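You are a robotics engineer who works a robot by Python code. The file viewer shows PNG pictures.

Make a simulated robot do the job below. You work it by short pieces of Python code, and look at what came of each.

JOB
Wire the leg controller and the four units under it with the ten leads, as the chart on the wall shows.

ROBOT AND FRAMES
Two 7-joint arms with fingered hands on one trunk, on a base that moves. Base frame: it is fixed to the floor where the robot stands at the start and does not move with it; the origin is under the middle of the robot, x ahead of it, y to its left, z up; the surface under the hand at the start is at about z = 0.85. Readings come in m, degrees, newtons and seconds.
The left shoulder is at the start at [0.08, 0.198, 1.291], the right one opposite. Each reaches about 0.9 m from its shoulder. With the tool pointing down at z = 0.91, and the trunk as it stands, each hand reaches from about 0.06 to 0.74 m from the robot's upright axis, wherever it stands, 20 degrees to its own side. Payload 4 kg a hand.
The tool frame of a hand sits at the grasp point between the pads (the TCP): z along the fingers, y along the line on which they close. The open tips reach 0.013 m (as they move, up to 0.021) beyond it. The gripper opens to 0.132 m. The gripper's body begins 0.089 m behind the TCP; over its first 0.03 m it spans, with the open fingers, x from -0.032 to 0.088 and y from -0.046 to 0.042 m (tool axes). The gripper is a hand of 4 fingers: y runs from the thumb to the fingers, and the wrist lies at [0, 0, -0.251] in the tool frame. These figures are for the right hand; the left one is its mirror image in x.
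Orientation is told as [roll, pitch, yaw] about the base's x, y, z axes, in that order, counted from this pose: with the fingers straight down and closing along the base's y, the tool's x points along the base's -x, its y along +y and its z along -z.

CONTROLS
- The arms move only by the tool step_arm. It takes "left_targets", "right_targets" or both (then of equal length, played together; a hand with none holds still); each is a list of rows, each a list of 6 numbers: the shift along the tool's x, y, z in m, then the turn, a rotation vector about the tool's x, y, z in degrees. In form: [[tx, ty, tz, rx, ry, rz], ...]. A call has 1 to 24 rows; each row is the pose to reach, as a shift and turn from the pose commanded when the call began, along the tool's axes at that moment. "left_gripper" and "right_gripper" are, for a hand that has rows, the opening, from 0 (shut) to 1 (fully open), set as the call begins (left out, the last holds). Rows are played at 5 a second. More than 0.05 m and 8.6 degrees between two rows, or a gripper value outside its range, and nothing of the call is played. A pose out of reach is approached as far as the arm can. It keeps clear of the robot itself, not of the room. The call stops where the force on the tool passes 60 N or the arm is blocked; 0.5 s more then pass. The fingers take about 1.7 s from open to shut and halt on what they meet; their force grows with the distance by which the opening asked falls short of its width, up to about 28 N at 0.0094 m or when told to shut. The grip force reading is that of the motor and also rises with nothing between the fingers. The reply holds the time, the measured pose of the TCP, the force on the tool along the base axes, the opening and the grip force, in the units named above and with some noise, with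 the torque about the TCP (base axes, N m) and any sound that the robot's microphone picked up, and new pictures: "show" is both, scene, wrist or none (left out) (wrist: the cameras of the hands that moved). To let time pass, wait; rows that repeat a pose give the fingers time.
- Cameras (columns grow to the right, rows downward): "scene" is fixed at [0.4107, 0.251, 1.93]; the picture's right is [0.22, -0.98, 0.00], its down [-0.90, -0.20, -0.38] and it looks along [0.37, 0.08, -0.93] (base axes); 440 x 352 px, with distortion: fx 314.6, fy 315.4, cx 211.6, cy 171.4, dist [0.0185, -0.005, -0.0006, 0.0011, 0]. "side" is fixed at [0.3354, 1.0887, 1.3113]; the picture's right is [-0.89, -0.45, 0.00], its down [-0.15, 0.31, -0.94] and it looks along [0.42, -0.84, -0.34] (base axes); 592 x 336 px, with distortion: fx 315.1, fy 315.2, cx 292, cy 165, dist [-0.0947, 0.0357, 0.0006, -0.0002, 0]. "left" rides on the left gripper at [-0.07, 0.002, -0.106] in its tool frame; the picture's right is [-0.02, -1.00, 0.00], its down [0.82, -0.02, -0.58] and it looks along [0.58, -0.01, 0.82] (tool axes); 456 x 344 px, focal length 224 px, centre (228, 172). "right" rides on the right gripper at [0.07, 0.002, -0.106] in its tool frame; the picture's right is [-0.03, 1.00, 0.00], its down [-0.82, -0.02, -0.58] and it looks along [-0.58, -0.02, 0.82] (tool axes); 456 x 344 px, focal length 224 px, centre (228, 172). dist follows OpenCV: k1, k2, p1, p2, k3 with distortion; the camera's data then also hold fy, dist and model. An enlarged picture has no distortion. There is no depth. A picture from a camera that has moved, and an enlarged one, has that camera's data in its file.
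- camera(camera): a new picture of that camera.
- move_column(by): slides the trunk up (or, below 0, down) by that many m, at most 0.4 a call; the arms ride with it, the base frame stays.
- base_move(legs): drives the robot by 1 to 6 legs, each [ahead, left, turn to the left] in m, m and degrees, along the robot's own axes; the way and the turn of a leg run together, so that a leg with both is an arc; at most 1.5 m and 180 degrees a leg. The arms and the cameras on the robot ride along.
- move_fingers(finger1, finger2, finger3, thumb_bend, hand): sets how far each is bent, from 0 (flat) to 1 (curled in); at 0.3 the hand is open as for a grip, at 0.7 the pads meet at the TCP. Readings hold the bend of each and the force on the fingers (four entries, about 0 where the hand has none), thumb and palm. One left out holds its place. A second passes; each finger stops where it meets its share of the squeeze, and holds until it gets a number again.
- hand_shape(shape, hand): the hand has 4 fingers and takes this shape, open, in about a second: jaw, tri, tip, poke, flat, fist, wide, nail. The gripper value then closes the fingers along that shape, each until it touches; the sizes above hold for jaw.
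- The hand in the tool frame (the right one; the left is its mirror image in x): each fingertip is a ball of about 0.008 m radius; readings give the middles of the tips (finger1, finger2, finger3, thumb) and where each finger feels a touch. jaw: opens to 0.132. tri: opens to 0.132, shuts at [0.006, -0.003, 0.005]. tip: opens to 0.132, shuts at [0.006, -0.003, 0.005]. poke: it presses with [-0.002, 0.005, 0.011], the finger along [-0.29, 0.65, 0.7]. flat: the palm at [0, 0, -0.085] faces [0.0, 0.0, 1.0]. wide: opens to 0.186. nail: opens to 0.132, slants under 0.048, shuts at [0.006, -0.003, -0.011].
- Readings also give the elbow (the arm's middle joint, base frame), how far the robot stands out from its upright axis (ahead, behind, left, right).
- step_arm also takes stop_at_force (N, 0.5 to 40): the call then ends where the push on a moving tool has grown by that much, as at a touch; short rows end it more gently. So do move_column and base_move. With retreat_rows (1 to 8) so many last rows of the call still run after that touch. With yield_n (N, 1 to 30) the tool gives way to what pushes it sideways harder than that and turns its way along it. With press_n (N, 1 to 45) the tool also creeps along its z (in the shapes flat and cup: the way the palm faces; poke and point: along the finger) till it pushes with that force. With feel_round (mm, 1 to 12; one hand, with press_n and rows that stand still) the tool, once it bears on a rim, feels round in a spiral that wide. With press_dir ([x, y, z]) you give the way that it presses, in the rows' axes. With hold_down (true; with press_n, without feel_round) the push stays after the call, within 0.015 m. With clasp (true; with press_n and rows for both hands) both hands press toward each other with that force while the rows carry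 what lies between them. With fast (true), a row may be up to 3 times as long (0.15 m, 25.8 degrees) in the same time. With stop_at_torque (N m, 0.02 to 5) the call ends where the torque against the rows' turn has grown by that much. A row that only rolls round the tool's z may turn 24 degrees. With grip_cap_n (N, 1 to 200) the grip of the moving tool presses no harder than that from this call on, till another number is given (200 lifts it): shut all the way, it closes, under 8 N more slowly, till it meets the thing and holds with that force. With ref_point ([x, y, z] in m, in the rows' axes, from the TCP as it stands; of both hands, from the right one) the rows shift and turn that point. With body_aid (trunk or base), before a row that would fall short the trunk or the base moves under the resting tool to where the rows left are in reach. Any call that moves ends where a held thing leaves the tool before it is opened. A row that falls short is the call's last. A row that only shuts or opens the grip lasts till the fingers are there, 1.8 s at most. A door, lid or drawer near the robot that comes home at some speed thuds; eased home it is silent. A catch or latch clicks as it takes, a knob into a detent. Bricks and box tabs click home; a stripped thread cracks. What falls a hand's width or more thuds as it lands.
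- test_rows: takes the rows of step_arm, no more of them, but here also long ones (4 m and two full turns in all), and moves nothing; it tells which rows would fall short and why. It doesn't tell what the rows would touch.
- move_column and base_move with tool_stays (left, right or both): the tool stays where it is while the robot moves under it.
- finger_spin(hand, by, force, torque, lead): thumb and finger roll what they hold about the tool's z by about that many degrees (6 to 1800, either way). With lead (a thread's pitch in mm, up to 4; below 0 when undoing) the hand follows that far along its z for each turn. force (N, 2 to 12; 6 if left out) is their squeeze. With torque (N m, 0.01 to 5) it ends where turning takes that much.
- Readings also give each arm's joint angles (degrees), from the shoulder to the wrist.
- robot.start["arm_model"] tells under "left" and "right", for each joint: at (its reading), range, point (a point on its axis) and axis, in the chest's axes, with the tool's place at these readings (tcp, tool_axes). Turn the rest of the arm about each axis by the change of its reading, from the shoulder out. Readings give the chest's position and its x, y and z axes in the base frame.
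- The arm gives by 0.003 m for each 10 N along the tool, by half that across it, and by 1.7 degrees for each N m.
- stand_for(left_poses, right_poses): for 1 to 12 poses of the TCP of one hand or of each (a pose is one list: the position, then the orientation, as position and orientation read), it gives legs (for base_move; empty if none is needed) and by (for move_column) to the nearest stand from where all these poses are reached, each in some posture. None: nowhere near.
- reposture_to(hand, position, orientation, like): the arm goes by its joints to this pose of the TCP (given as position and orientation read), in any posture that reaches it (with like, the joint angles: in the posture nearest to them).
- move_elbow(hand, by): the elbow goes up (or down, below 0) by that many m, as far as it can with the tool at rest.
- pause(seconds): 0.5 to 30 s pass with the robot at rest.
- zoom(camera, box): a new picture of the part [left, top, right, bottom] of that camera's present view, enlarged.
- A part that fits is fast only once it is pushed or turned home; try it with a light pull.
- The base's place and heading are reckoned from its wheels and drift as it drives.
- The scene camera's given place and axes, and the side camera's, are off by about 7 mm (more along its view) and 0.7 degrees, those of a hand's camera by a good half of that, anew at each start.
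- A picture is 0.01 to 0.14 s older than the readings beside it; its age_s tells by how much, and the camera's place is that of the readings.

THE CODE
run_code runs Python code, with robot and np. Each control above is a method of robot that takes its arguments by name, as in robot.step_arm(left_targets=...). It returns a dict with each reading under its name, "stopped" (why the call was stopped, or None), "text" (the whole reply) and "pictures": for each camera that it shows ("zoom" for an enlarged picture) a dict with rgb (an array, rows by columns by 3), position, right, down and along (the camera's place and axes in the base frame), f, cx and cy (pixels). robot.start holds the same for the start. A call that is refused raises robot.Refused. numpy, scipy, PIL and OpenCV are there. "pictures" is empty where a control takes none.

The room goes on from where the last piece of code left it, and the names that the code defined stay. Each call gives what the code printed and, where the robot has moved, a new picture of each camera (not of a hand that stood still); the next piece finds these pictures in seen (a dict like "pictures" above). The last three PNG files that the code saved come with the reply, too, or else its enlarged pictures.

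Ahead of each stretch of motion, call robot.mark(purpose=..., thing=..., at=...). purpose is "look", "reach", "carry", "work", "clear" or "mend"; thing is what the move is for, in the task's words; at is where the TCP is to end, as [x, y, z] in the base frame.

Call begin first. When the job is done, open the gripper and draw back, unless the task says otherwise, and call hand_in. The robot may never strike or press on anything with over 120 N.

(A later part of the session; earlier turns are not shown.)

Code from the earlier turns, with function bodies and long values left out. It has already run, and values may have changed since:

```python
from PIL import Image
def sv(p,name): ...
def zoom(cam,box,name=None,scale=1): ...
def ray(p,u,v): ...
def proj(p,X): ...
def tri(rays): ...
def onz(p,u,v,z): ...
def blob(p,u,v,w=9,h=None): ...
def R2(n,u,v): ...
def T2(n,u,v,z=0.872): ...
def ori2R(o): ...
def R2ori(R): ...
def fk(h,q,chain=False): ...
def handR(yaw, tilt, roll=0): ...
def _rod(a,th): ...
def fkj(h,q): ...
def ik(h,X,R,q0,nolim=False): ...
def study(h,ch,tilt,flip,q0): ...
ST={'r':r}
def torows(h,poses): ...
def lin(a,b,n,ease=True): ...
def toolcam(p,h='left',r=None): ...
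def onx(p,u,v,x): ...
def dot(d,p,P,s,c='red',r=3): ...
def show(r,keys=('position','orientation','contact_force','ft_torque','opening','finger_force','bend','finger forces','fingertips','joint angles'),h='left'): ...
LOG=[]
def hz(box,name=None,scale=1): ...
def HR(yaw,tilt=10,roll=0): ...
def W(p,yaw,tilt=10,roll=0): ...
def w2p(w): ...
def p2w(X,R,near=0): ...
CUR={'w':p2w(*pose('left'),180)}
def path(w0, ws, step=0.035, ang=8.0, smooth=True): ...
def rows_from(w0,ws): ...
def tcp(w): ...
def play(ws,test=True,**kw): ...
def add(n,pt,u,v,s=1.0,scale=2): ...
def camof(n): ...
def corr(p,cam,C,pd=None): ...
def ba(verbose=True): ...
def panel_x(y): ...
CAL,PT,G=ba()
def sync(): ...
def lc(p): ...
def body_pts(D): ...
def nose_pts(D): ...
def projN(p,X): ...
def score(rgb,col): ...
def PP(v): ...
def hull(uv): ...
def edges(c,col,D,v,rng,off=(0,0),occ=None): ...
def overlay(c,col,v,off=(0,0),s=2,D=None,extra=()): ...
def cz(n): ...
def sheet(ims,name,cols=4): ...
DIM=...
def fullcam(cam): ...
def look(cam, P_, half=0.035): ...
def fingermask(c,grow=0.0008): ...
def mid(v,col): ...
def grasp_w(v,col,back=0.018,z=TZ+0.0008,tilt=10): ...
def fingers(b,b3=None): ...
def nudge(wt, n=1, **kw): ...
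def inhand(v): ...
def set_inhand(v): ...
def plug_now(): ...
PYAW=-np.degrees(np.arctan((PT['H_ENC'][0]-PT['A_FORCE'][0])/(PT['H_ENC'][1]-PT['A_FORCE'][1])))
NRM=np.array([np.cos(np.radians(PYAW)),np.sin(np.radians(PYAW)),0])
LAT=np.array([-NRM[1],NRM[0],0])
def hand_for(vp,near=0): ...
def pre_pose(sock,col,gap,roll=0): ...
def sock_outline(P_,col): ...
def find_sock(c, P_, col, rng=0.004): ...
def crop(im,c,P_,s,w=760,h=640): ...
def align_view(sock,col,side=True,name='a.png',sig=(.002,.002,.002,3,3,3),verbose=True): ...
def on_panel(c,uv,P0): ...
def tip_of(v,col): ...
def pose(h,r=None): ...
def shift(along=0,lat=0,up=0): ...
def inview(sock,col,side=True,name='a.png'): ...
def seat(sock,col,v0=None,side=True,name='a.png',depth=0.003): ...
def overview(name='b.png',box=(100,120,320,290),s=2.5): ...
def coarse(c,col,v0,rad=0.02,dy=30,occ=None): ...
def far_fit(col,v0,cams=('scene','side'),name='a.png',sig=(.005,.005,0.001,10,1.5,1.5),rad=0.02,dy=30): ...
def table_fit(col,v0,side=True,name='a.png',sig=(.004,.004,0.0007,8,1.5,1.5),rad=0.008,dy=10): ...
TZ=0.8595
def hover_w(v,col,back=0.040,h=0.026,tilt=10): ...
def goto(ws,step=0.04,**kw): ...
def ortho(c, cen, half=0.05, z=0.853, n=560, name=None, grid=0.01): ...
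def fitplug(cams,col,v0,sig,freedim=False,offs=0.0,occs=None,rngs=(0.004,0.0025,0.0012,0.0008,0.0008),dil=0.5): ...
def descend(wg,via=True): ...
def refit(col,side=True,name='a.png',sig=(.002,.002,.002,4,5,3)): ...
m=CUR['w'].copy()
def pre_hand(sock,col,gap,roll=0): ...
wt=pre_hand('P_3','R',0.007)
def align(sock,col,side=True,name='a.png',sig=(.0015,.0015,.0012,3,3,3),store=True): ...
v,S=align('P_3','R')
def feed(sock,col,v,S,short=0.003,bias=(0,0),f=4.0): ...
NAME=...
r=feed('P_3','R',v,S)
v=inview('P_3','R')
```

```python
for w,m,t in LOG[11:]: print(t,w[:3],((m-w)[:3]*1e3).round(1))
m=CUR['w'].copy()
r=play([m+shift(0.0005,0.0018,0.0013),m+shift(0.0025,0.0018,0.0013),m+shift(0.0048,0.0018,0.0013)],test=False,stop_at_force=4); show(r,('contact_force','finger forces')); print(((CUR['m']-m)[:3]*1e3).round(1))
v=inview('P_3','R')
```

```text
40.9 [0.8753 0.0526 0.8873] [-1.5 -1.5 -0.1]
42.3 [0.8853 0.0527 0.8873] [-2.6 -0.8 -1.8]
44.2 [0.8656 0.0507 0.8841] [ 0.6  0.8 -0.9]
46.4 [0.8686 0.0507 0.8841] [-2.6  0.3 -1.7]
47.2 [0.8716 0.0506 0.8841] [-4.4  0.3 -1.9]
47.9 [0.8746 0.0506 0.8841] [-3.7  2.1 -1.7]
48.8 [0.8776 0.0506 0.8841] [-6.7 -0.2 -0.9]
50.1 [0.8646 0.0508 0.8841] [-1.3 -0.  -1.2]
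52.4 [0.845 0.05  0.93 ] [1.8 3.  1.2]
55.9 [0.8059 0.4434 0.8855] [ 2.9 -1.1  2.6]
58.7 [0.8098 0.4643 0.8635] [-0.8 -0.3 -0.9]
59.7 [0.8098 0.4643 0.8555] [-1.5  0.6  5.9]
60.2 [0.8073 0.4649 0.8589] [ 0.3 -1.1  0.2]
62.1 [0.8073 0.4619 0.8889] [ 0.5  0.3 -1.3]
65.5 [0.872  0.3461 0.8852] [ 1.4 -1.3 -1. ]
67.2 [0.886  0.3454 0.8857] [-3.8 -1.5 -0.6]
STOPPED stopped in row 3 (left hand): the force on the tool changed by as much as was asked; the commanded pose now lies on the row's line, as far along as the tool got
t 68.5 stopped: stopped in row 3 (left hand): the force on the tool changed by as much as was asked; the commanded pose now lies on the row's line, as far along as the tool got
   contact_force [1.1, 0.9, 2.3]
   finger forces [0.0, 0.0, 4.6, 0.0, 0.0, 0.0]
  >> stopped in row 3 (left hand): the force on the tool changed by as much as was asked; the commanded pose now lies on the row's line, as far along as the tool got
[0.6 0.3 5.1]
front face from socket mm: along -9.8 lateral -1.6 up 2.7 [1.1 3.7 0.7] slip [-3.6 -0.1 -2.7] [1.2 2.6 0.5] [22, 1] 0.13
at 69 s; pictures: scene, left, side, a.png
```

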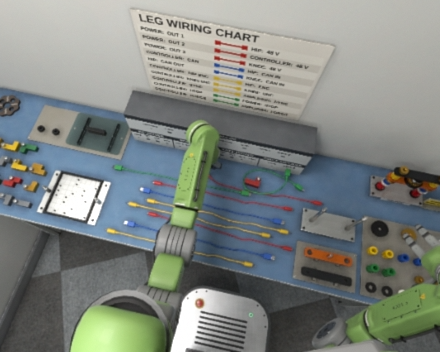

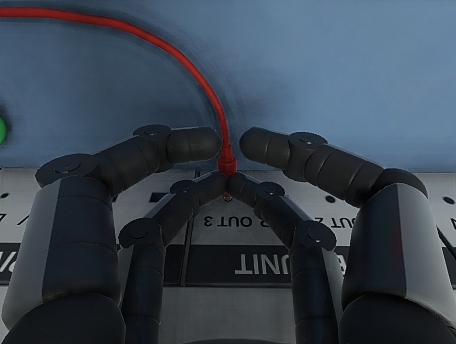

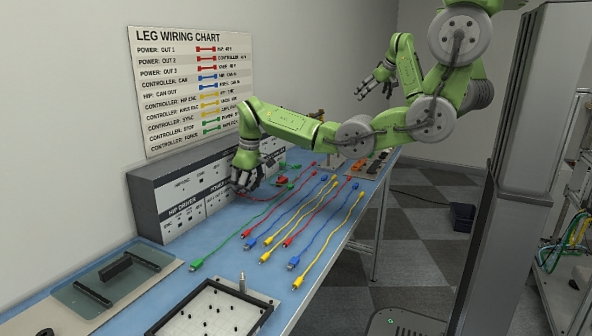

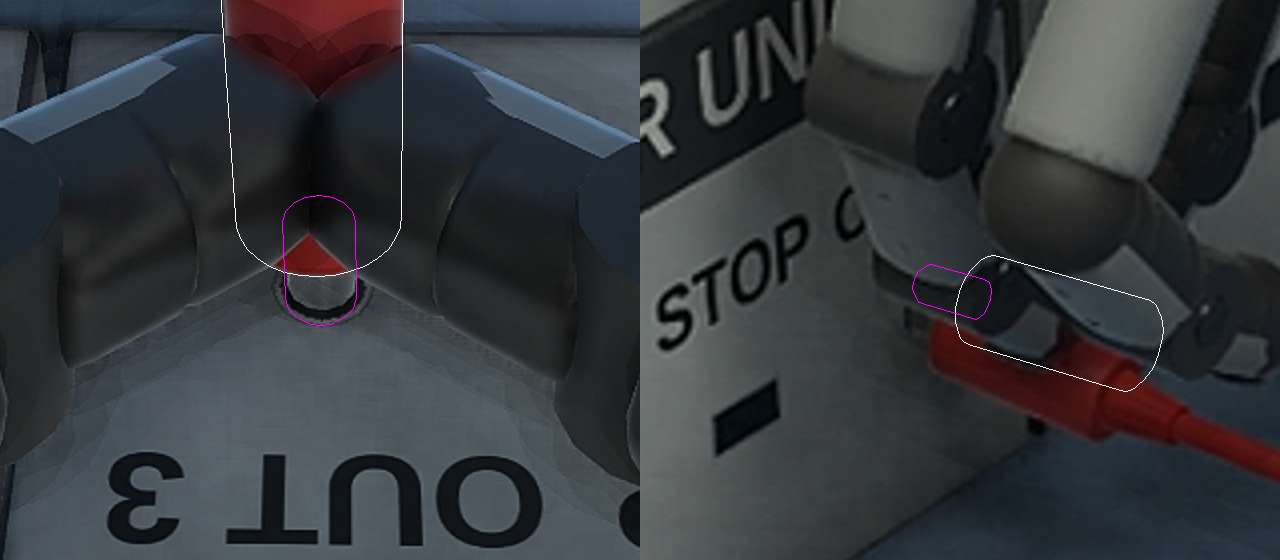

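```python
print(ST['r']['text'].split('right_position')[0])
v0=np.r_[PT['P_3']+[-0.008,-0.0005,-0.001],0,10,0]
cs=[look('left',mid(v0,'R'),0.03),look('side',mid(v0,'R'),0.03)]
x,ne,me=fitplug(cs,'R',v0,[.002,.002,.002,6,8,0.01],False,[0.01,1.0],occs=[fingermask(c) for c in cs]); print(x[:6]-np.r_[PT['P_3'],0,0,0],ne,me)
sheet([crop(overlay(c,'R',x[:6],x[9+2*i:11+2*i],s=[2,4][i],extra=[(PT['P_3'],'yellow')]),c,mid(v0,'R'),[2,4][i],700,640) for i,c in enumerate(cs)],'a.png')
```

```text
clock: 68.5
left_position: [0.8656, 0.3466, 0.8905]
left_orientation: [0.0, 8.7, 178.5]
left_contact_force: [1.1, 0.9, 2.3]
left_ft_torque: [-0.01, -0.06, -0.02]
left_opening: 0.009
left_finger_force: 2.8
left_shape: fingers
left_bend: [0.73, 0.7, 0.71, 0.93]
left_finger forces: [0.0, 0.0, 4.6, 0.0, 0.0, 0.0]
left_fingertips: [[-0.0179, 0.0118, -0.0112], [0.018, 0.0074, 0.0042], [0.0176, -0.0066, 0.0041], [-0.0181, -0.012, -0.0109]]
left_touch: [-, -, [0.021, -0.0022, 0.0102], -]
left_joint angles: [-0.5, 10.1, 45.3, 46.9, 38.2, -114.7, -53.6]
left_elbow: [0.5181, 0.3483, 1.1114]

[-0.0054 -0.0008 -0.0004  3.0594 15.6004  0.    ] [38, 62] 0.33766307439866505
at 69 s; pictures: a.png
```

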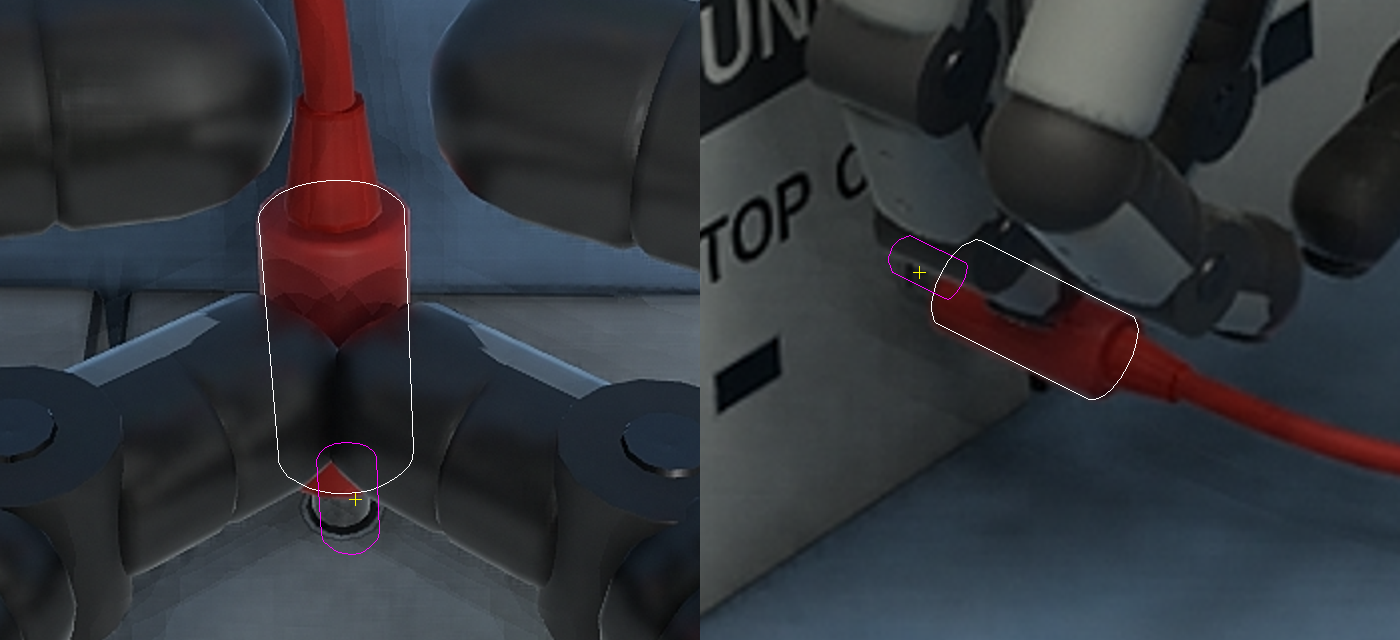

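```python
robot.mark(purpose='mend',thing='red plug in POWER: OUT 3',at=[0.855,0.346,0.885])
r=fingers(0.645); show(r,('contact_force','finger forces'))
def seat(sock,col,v0=None,side=True,name='a.png',depth=0.003,sig=(.003,.002,.0012,5,7,3)):
    v=np.r_[PT[sock]-NRM*depth,PYAW,0,0] if v0 is None else v0;sig=np.array(sig,float)
    if not DIM[col]['box']: sig[5]=0.01
    cs=[look('left',v[:3]-NRM*0.01,0.03)]+([look('side',v[:3]-NRM*0.01,0.03)] if side else [])
    x,ne,me=fitplug(cs,col,v,sig,False,[0.01,1.5][:len(cs)],occs=[fingermask(c) for c in cs])
    e=x[:3]-PT[sock];print('front face from socket mm: along %.1f lateral %.1f up %.1f'%(e@NRM*1e3,e@LAT*1e3,e[2]*1e3),x[3:6].round(1),ne,round(me,2))
    sheet([crop(overlay(c,col,x[:6],x[9+2*i:11+2*i],s=[2,4][i]),c,v[:3]-NRM*0.01,[2,4][i],560,520) for i,c in enumerate(cs)],name)
    return x[:6]
v=seat('P_3','R',np.r_[x[:3],0,8,0])
```

```text
t 69.5 stopped: None
   contact_force [0.4, 0.1, 0.4]
   finger forces [0.1, 0.0, 0.0, 0.1, 0.1, 0.1]
front face from socket mm: along -5.7 lateral -0.5 up 0.5 [ 1.7 13.2  0. ] [99, 32] 0.22
at 70 s; pictures: scene, side, a.png
```

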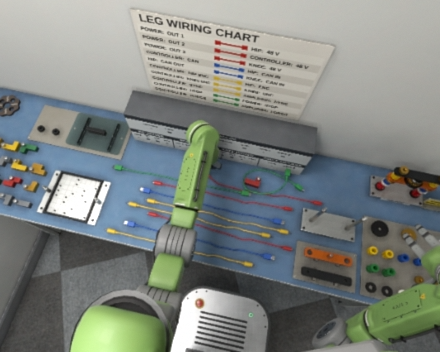

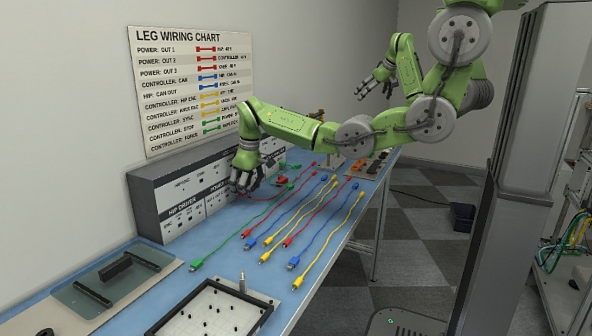

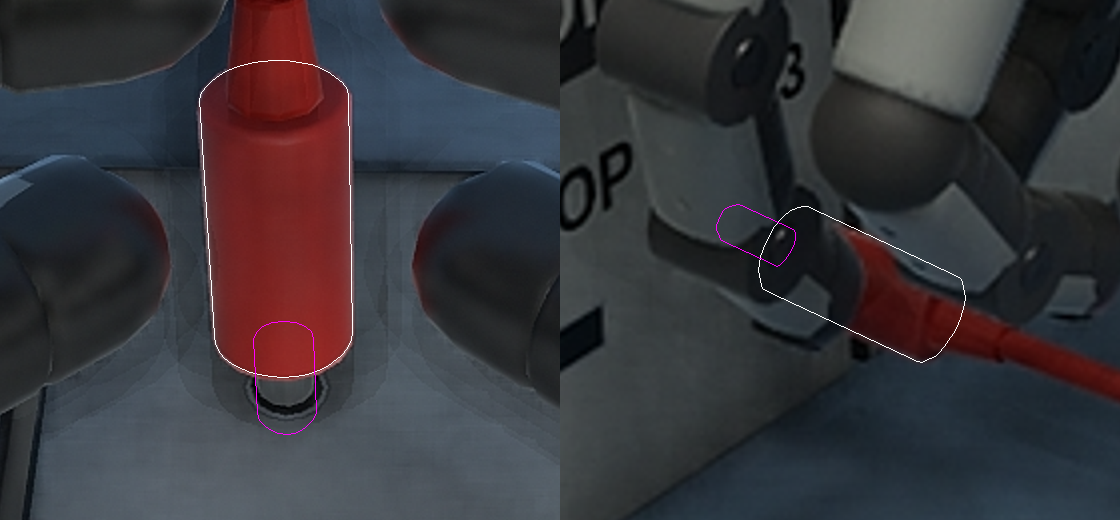

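```python
def behind(col,v,d=0.0085):
    X,R=PP(v);return X-R[:,0]*(DIM[col]['L']+d)
def to_sleeve(sock,col,v,close=0.69):
    m=sync();b=behind(col,v);wt=np.r_[b+[0,0,0.0005],m[3:]]
    wt[:3]=b+[0,0,0.0005]-(pose('left')[1]@np.array([0,(ST['r']['left_fingertips'][1][1]+ST['r']['left_fingertips'][2][1])/2,0]))*0
    r=play([m+(wt-m)*0.5,wt],test=False); print('at sleeve, off mm',((CUR['m']-wt)[:3]*1e3).round(1))
    r=fingers(close); show(r,('contact_force','finger forces'))
    return r
def press(sock,col,v,f=17,extra=0.0095):
    m=sync();b=behind(col,v);e=PT[sock]-b;gap=(PT[sock]-v[:3])@NRM
    la=e@LAT;up=e[2];tot=gap+0.0015+extra
    ds=list(np.arange(0.002,tot-0.001,0.003))+[tot]
    robot.mark(purpose='work',thing='press plug home in '+NAME[sock],at=tcp(m+shift(gap+0.002,la,up)))
    r=play([m+shift(d,la*min(1,(k+1)/2),up*min(1,(k+1)/2)) for k,d in enumerate(ds)],test=False,stop_at_force=f)
    show(r,('contact_force','finger forces')); print('moved',((CUR['m']-m)[:3]*1e3).round(1),'asked',(shift(tot,la,up)[:3]*1e3).round(1))
    return r
to_sleeve('P_3','R',v)
v=seat('P_3','R',v,name='b.png')
```

```text
at sleeve, off mm [ 0.  -0.3 -0.1]
t 72.3 stopped: None
   contact_force [0.2, 0.3, -0.2]
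   finger forces [0.1, 1.4, 1.2, 0.0, 0.1, 0.0]
front face from socket mm: along -5.1 lateral -0.7 up 0.5 [2.9 5.8 0. ] [84, 16] 0.11
at 72 s; pictures: scene, left, side, b.png
```

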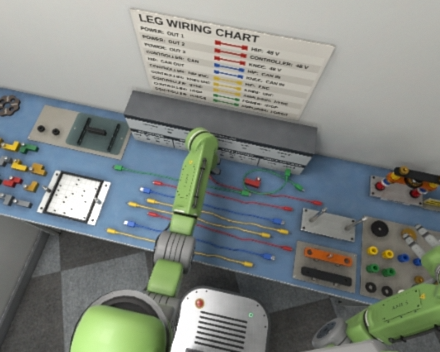

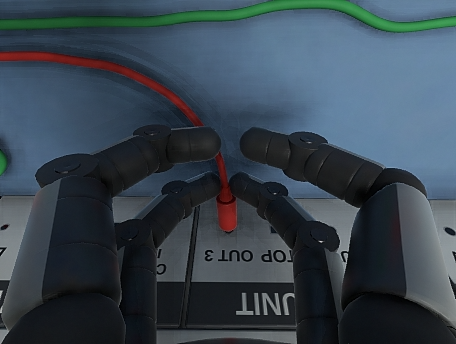

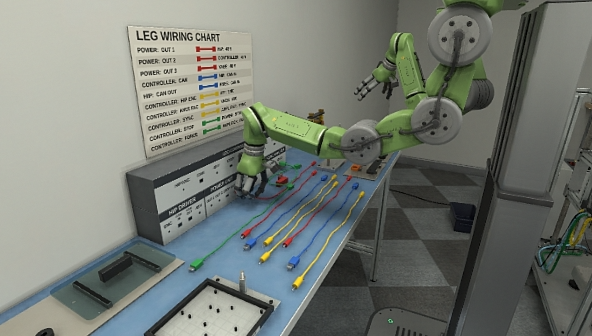

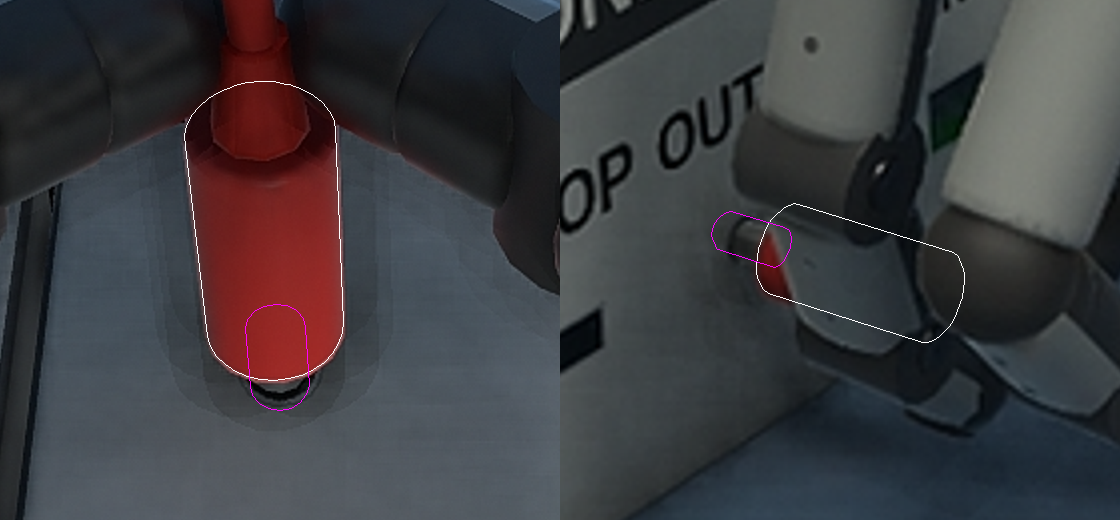

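```python
def press(sock,col,v,f=17,extra=0.0095):
    m=sync();X,R=PP(v);gap=(PT[sock]-v[:3])@NRM
    mouth=X+R[:,0]*gap                      # where the plug's axis meets the panel, as the hand camera sees it
    ft=ST['r']['left_fingertips'];pin=m[:3]+pose('left')[1][:,1]*(ft[1][1]+ft[2][1])/2
    la=(mouth-pin)@LAT;up=(0.5*mouth[2]+0.5*PT[sock][2])-pin[2];tot=gap+0.0015+extra
    ds=list(np.arange(0.001,tot-0.001,0.003))+[tot]
    robot.mark(purpose='work',thing='press plug home in '+NAME[sock],at=tcp(m+shift(gap+0.002,la,up)))
    r=play([m+shift(d,la*min(1,(k+1.4)/2),up*min(1,(k+1.4)/2)) for k,d in enumerate(ds)],test=False,stop_at_force=f)
    show(r,('contact_force','finger forces')); print('moved',((CUR['m']-m)[:3]*1e3).round(1),'asked',(shift(tot,la,up)[:3]*1e3).round(1))
    return r
r=press('P_3','R',v)
v=seat('P_3','R',depth=0.001)
```

```text
t 74.0 stopped: None
   contact_force [-0.9, -1.7, -2.4]
   finger forces [0.1, 3.9, 1.5, 0.0, 0.0, 0.0]
moved [15.1  2.8  6. ] asked [16.2  2.5  7.5]
front face from socket mm: along -1.9 lateral 1.4 up 0.1 [-7.4 -1.6  0. ] [62, 0] 0.09
at 74 s; pictures: scene, left, side, a.png
```

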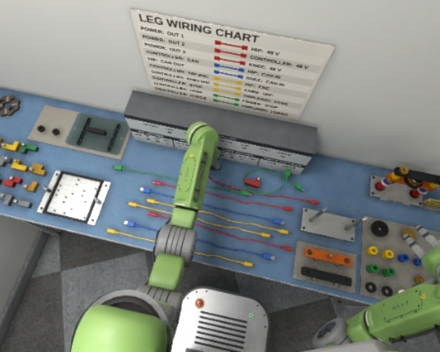

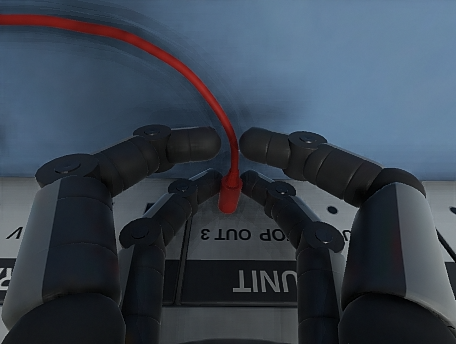

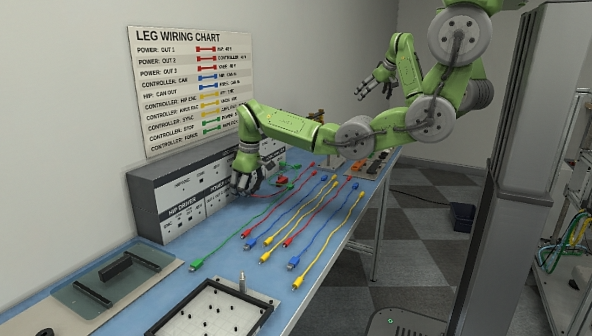

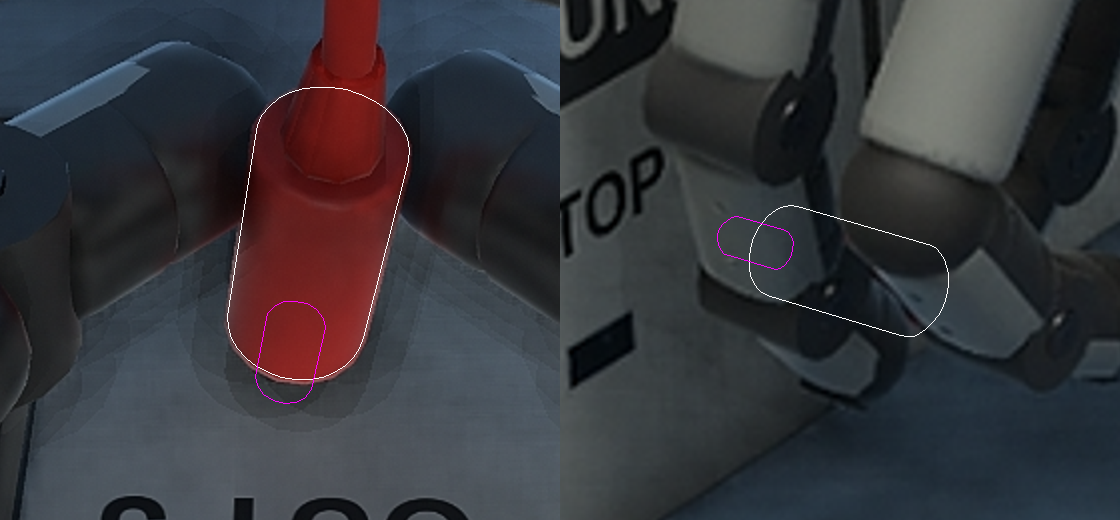

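```python
print(ST['r']['left_fingertips'],pose('left')[0],CUR['m'])
robot.mark(purpose='mend',thing='red plug in POWER: OUT 3',at=[0.853,0.346,0.884])
r=fingers(0.645); show(r,('contact_force','finger forces'))
v=seat('P_3','R',np.r_[v[:3],-3,-2,0])
```

```text
[[-0.0179, 0.0118, -0.0112], [0.0182, 0.0099, 0.0063], [0.0181, -0.0144, 0.0073], [-0.0181, -0.012, -0.0109]] [0.865  0.348  0.8825] [ 0.8835  0.3474  0.8802 -1.7785  8.3647  0.0875]
t 75.0 stopped: None
   contact_force [-0.7, -0.5, -0.1]
   finger forces [0.0, 0.0, 0.1, 0.0, 0.1, 0.1]
front face from socket mm: along -4.1 lateral 1.2 up 1.1 [-2.6 -2.8  0. ] [100, 24] 0.1
at 75 s; pictures: scene, side, a.png
```

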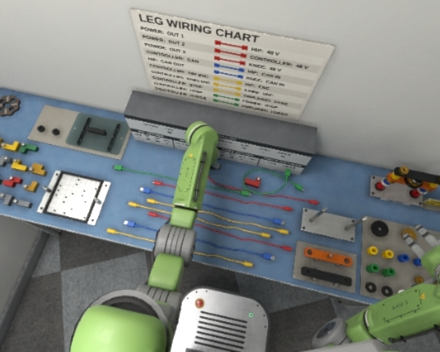

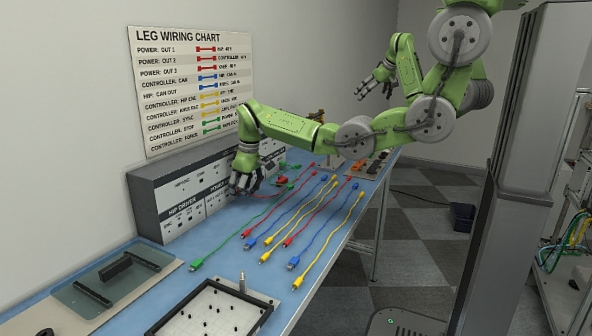

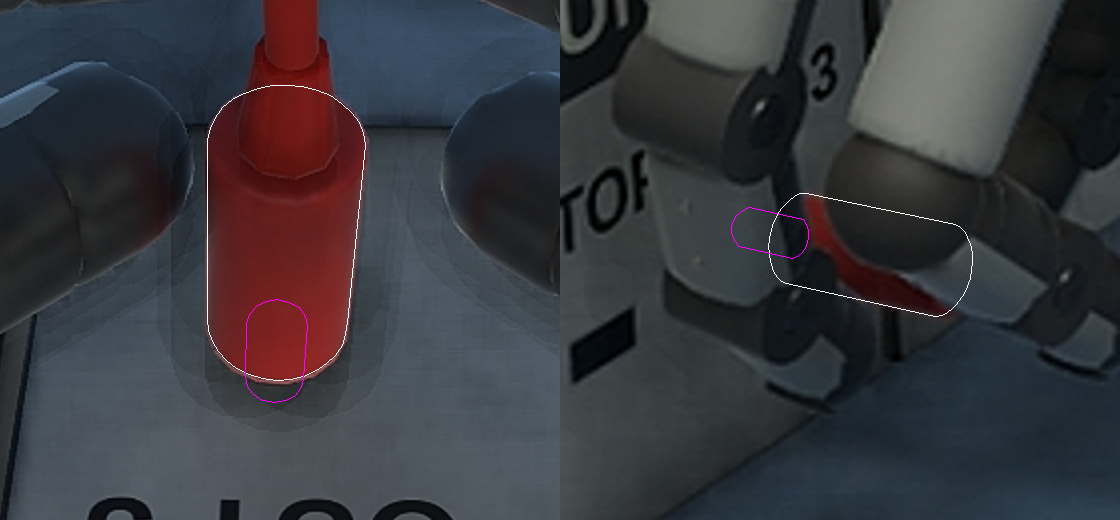

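```python
print(ST['r']['left_fingertips'])
m=sync(); b=behind('R',v,0.008); wt=np.r_[b[0],b[1]-0.0005,0.8825,m[3:]]
r=play([m+(wt-m)*0.5,wt],test=False); print(((CUR['m']-wt)[:3]*1e3).round(1))
r=fingers(0.74); show(r,('contact_force','finger forces','fingertips'))
v=seat('P_3','R',v)
```

```text
[[-0.0179, 0.0118, -0.0112], [0.0182, 0.0183, 0.0056], [0.018, -0.0192, 0.0061], [-0.0181, -0.012, -0.0109]]
[1.2 0.1 0.2]
t 76.9 stopped: None
   contact_force [-0.6, 0.3, -0.3]
   finger forces [0.1, 8.2, 7.3, 0.0, 0.1, 0.1]
   fingertips [[-0.0179, 0.0118, -0.0112], [0.0183, 0.0085, 0.0038], [0.0175, -0.009, 0.0028], [-0.0181, -0.012, -0.0109]]
front face from socket mm: along -3.7 lateral 1.3 up 2.3 [-3.4 -4.9  0. ] [71, 15] 0.13
at 77 s; pictures: scene, left, side, a.png
```

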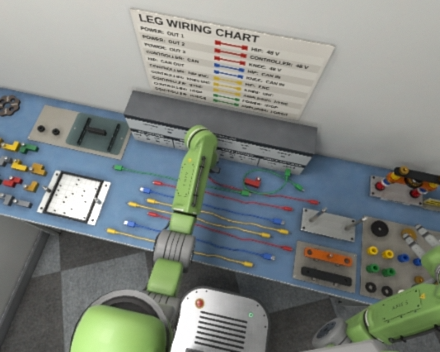

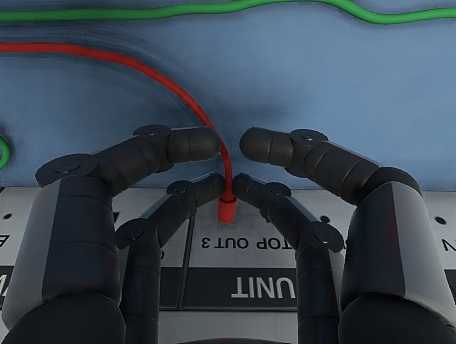

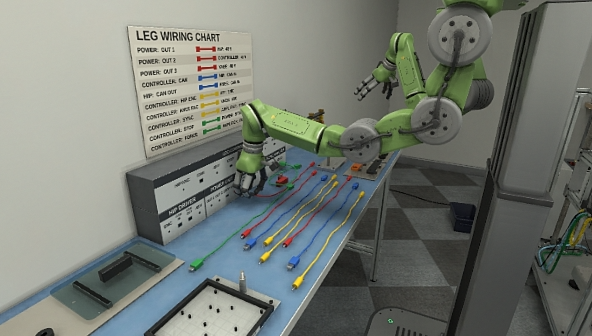

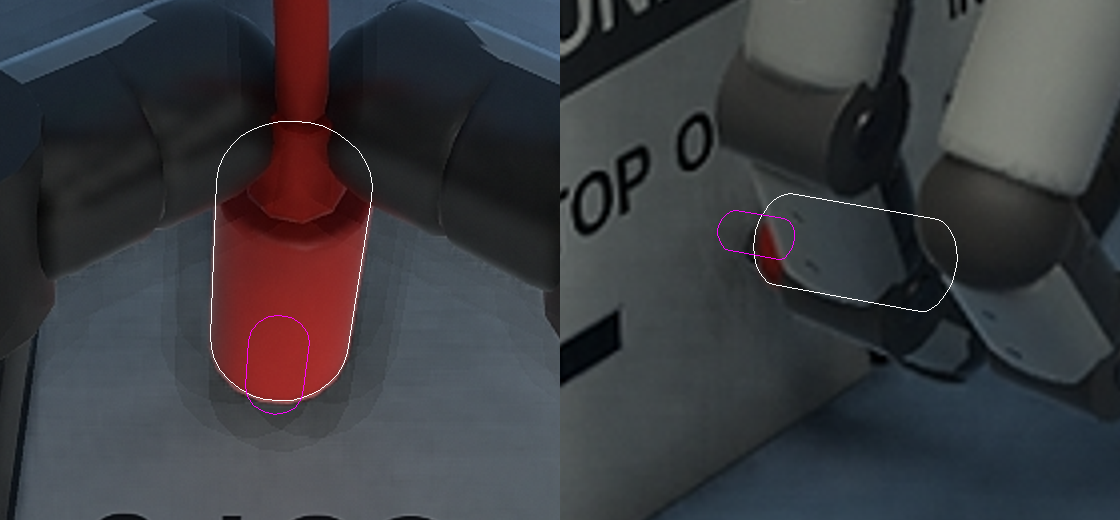

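```python
def push(sock,la=0,up=0,tot=0.014,f=17):
    m=sync();ds=list(np.arange(0.002,tot-0.001,0.003))+[tot]
    robot.mark(purpose='work',thing='press plug home in '+NAME[sock],at=tcp(m+shift(0.005,la,up)))
    r=play([m+shift(d,la,up) for d in ds],test=False,stop_at_force=f)
    show(r,('contact_force','finger forces','fingertips')); print('moved',((CUR['m']-m)[:3]*1e3).round(1),'asked',(shift(tot,la,up)[:3]*1e3).round(1))
    return r
r=push('P_3',-0.001,-0.002,0.013)
v=seat('P_3','R',depth=0.001)
```

```text
t 78.3 stopped: None
   contact_force [-13.6, 0.7, -0.7]
   finger forces [0.0, 11.1, 10.4, 0.0, 0.0, 0.0]
   fingertips [[-0.0179, 0.0118, -0.0112], [0.0181, 0.0073, 0.0038], [0.0175, -0.009, 0.0028], [-0.0181, -0.012, -0.0109]]
  >> heard: snap
moved [ 5.8 -2.6 -3.8] asked [13.  -1.2 -2. ]
front face from socket mm: along 0.4 lateral -0.2 up 0.4 [-1.7 -3.3 -0. ] [69, 0] 0.08
at 78 s; pictures: scene, left, side, a.png
```

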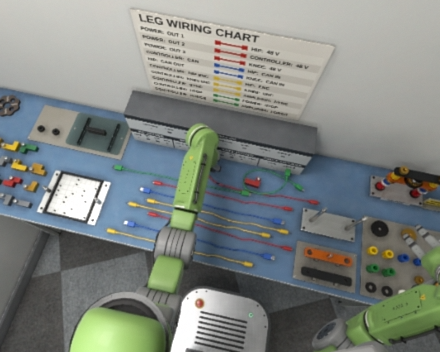

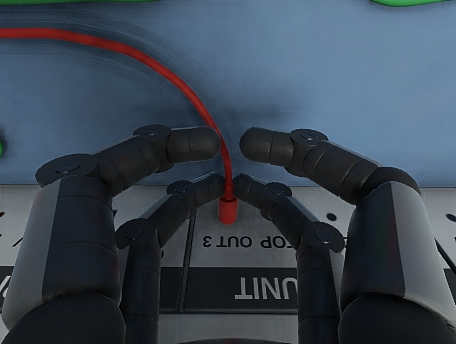

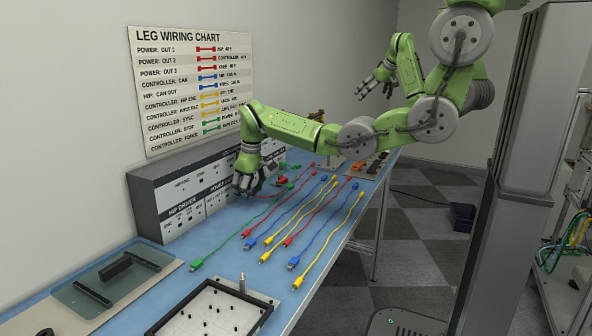

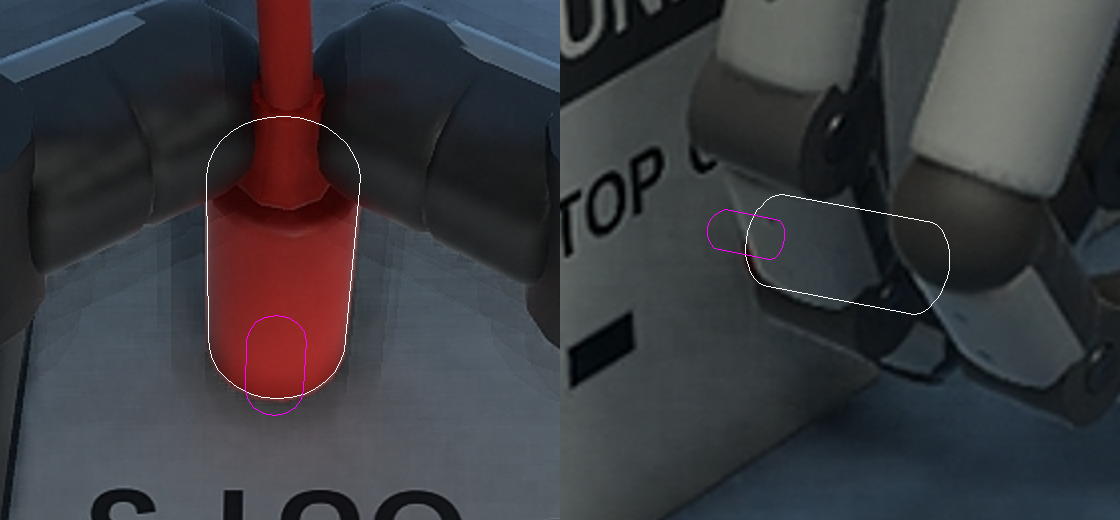

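```python
def tug(sock,r,more=0.002):
    m=CUR['w'].copy();d=max(0,-r['left_contact_force'][0])/2100+more
    if r['stopped']: d=more+0.001
    robot.mark(purpose='work',thing='light pull on plug in '+NAME[sock],at=tcp(m+shift(-d)))
    r=play([m+shift(-d*0.7),m+shift(-d)],test=False); show(r,('contact_force','finger forces')); return r
r=tug('P_3',r)
v=seat('P_3','R',depth=0.000,name='b.png')
```

```text
t 79.1 stopped: None
   contact_force [1.6, -0.4, -0.3]
   finger forces [0.0, 8.4, 7.8, 0.0, 0.0, 0.1]
front face from socket mm: along -0.2 lateral 1.3 up 0.9 [-1.5 -3.5 -0. ] [69, 15] 0.12
at 79 s; pictures: scene, side, b.png
```

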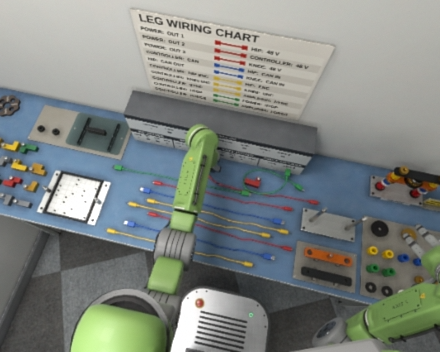

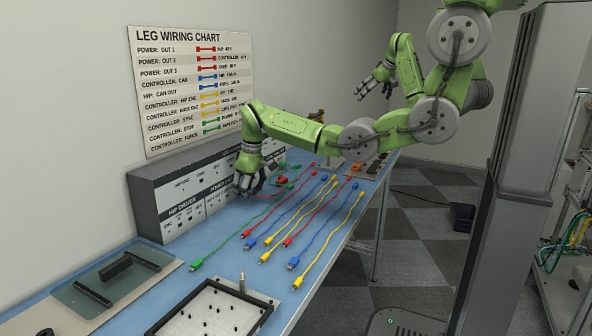

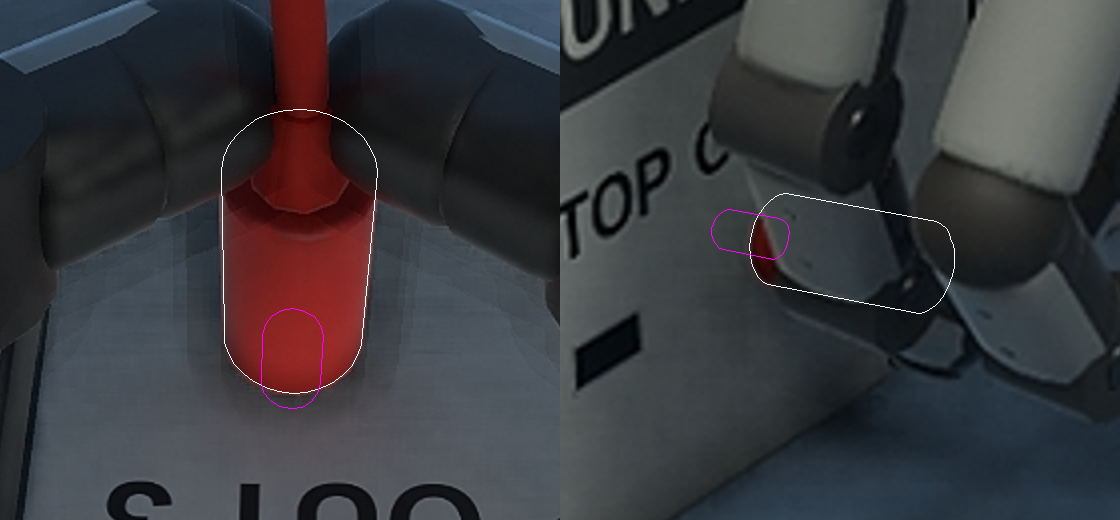

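```python
robot.mark(purpose='clear',thing='red lead',at=[0.84,0.345,0.92])
fingers(0.63)
v=far_fit('G',[0.789,0.160,0.857,-89,0,0],cams=('scene',))
c=look('scene',np.array([0.81,0.17,0.853]),0.09); ortho(c,np.array([0.81,0.17]),0.09,name='b.png',n=720,grid=0.02)
```

```text
plug [  0.7874   0.1739   0.857  -88.9286  -0.8398   0.6715] edges [99] res 0.16 q 0.41
at 80 s; pictures: scene, side, a.png, b.png
```

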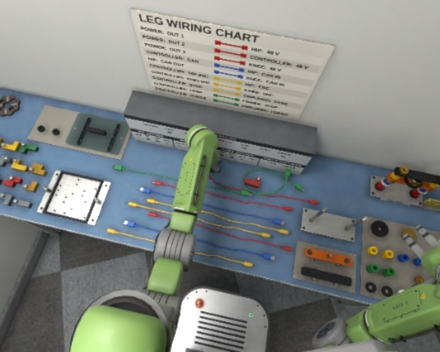

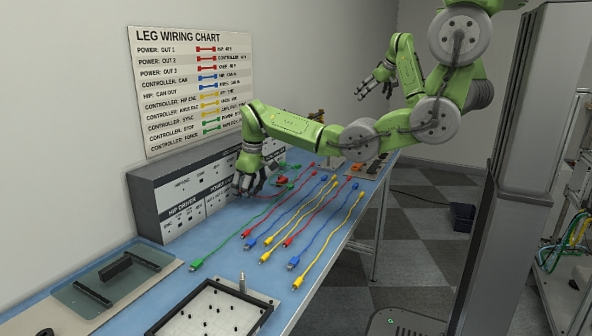

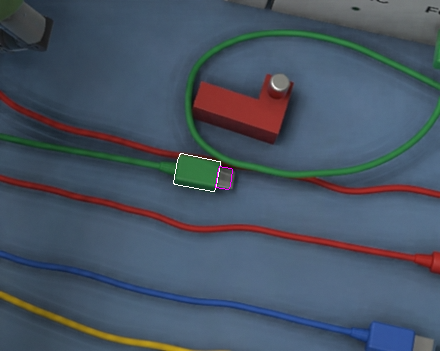

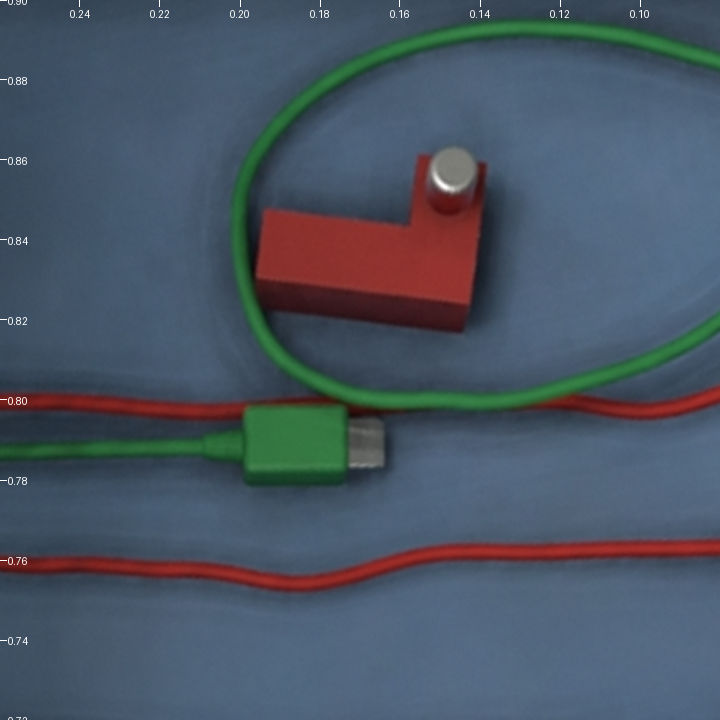

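```python
vG=v.copy(); wh=hover_w(v,'G',0.045,0.03)
robot.mark(purpose='reach',thing='green lead for STOP, right plug',at=tcp(grasp_w(v,'G')))
m=sync(); r=goto([m+[-0.004,0,0.035,0,0,0],W([0.81,0.28,0.925],-55),wh],step=0.03); print(CUR['m'])
v=table_fit('G',vG); 
c1=look('left',np.array([0.81,0.19,0.86]),0.045); c2=look('scene',np.array([0.825,0.18,0.86]),0.045); c3=look('side',np.array([0.825,0.18,0.86]),0.045)
Image.fromarray(c1['rgb']).resize((912,688),Image.BICUBIC).save('b.png')
Image.fromarray(c3['rgb']).resize((1184,670),Image.BICUBIC).save('c.png')
```

```text
[  0.7877   0.2184   0.8882 -89.0658   9.8077  -0.0142]
plug [  0.7891   0.1727   0.8567 -89.4831  -0.2951  -0.3063] edges [100, 65] res 0.15 offs [2.  1.4]
at 83 s; pictures: scene, left, side, a.png, b.png, c.png
```

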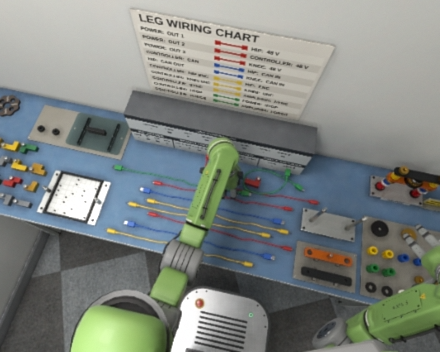

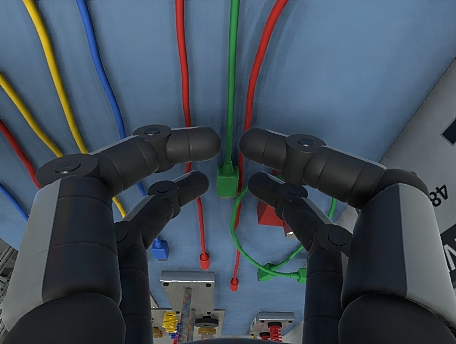

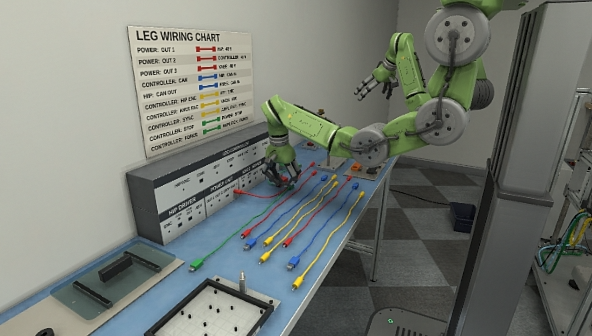

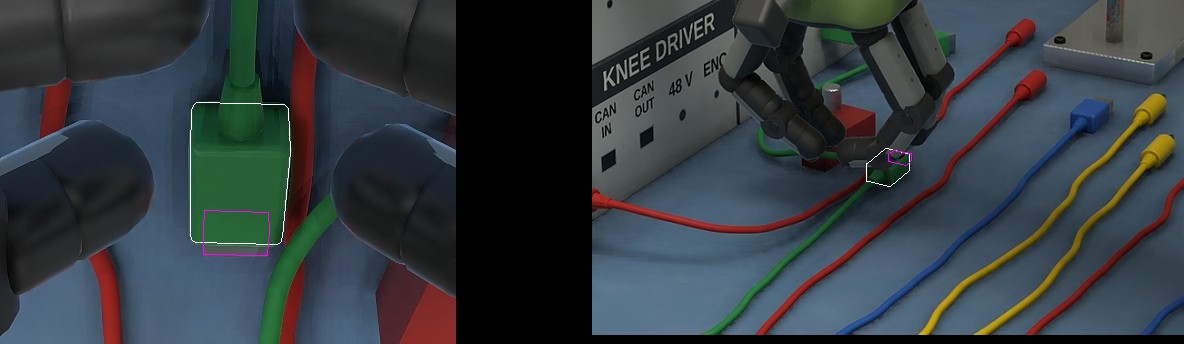

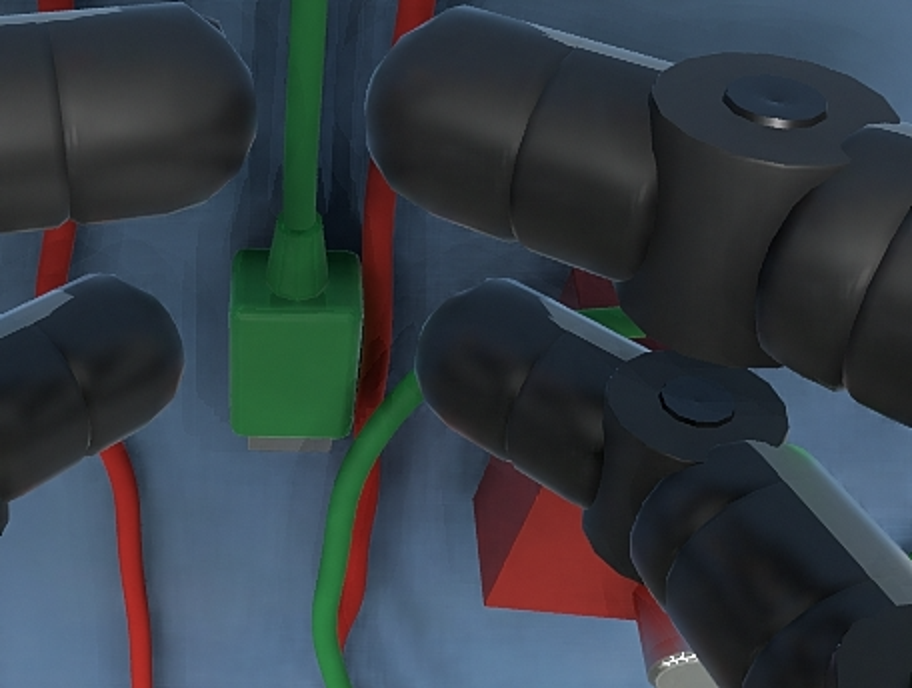

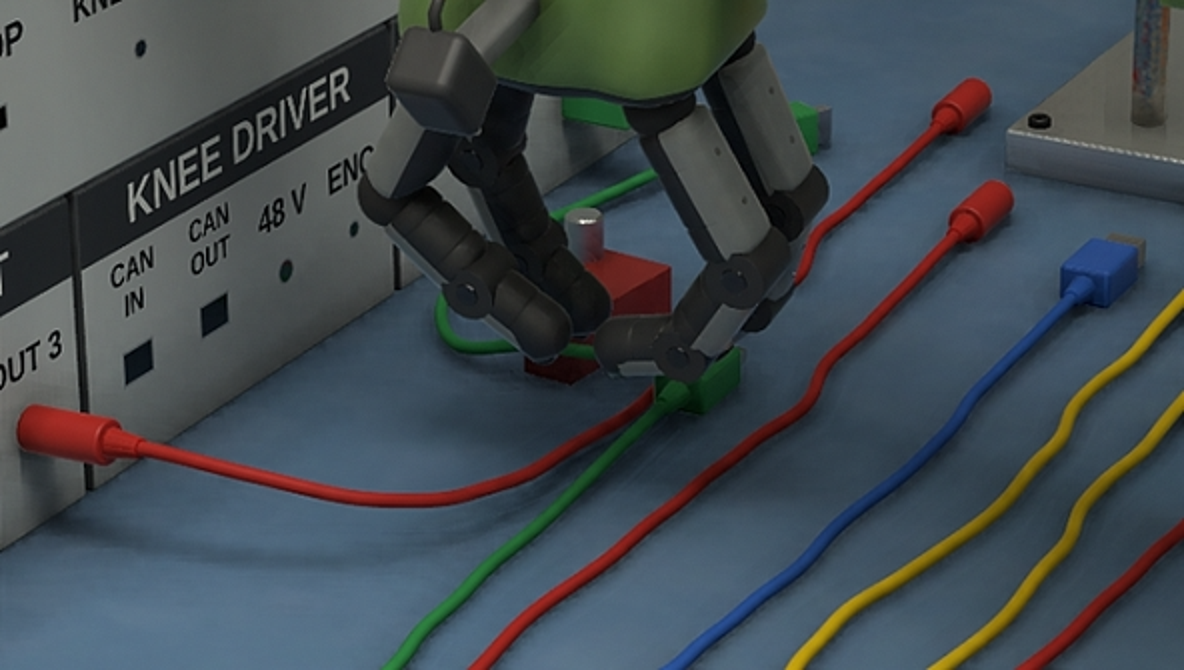

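```python
b0=onz(c1,573/2,268/2,0.851); b1=onz(c1,474/2,497/2,0.851); print(b0,b1,[onz(c1,485/2,605/2,z) for z in (0.866,0.870,0.874)])
def descend(wg):
    m=sync();up=np.array([0,0,1,0,0,0.])
    P=path(m,[wg+up*0.014,wg+up*0.004],step=0.014)+[wg+up*0.001,wg-up*0.0015,wg-up*0.004]
    r=play(P,test=False,stop_at_force=4)
    print('down at',CUR['m'],r['left_contact_force'],r['left_finger forces'])
    return r
wg=grasp_w(v,'G',0.0205,TZ)+[-0.002,0,0,0,0,0]
fingers(0.638); r=descend(wg)
v=table_fit('G',v,rad=0.005); print(inhand(v))
c1=look('left',np.array([0.80,0.19,0.86]),0.045); Image.fromarray(c1['rgb']).resize((912,688),Image.BICUBIC).save('b.png')
```

```text
[0.8256 0.1958 0.851 ] [0.8192 0.1443 0.851 ] [array([0.8207, 0.1367, 0.866 ]), array([0.8194, 0.1432, 0.87  ]), array([0.8181, 0.1496, 0.874 ])]
STOPPED stopped in row 6 (left hand): the force on the tool changed by as much as was asked; the commanded pose now lies on the row's line, as far along as the tool got
down at [  0.7864   0.1937   0.8628 -89.9005  10.3059   0.0061] [-0.2, 0.3, 0.8] [0.1, 0.0, 1.4, 0.0, 0.0, 0.0]
plug [  0.7875   0.1736   0.8568 -87.8424  -0.4408  -0.7521] edges [89, 23] res 0.21 offs [ 1.2 -0.3]
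(array([ 0.0201,  0.0011, -0.006 ]), np.float64(2.0580936017254885))
at 87 s; pictures: scene, left, side, a.png, b.png
```

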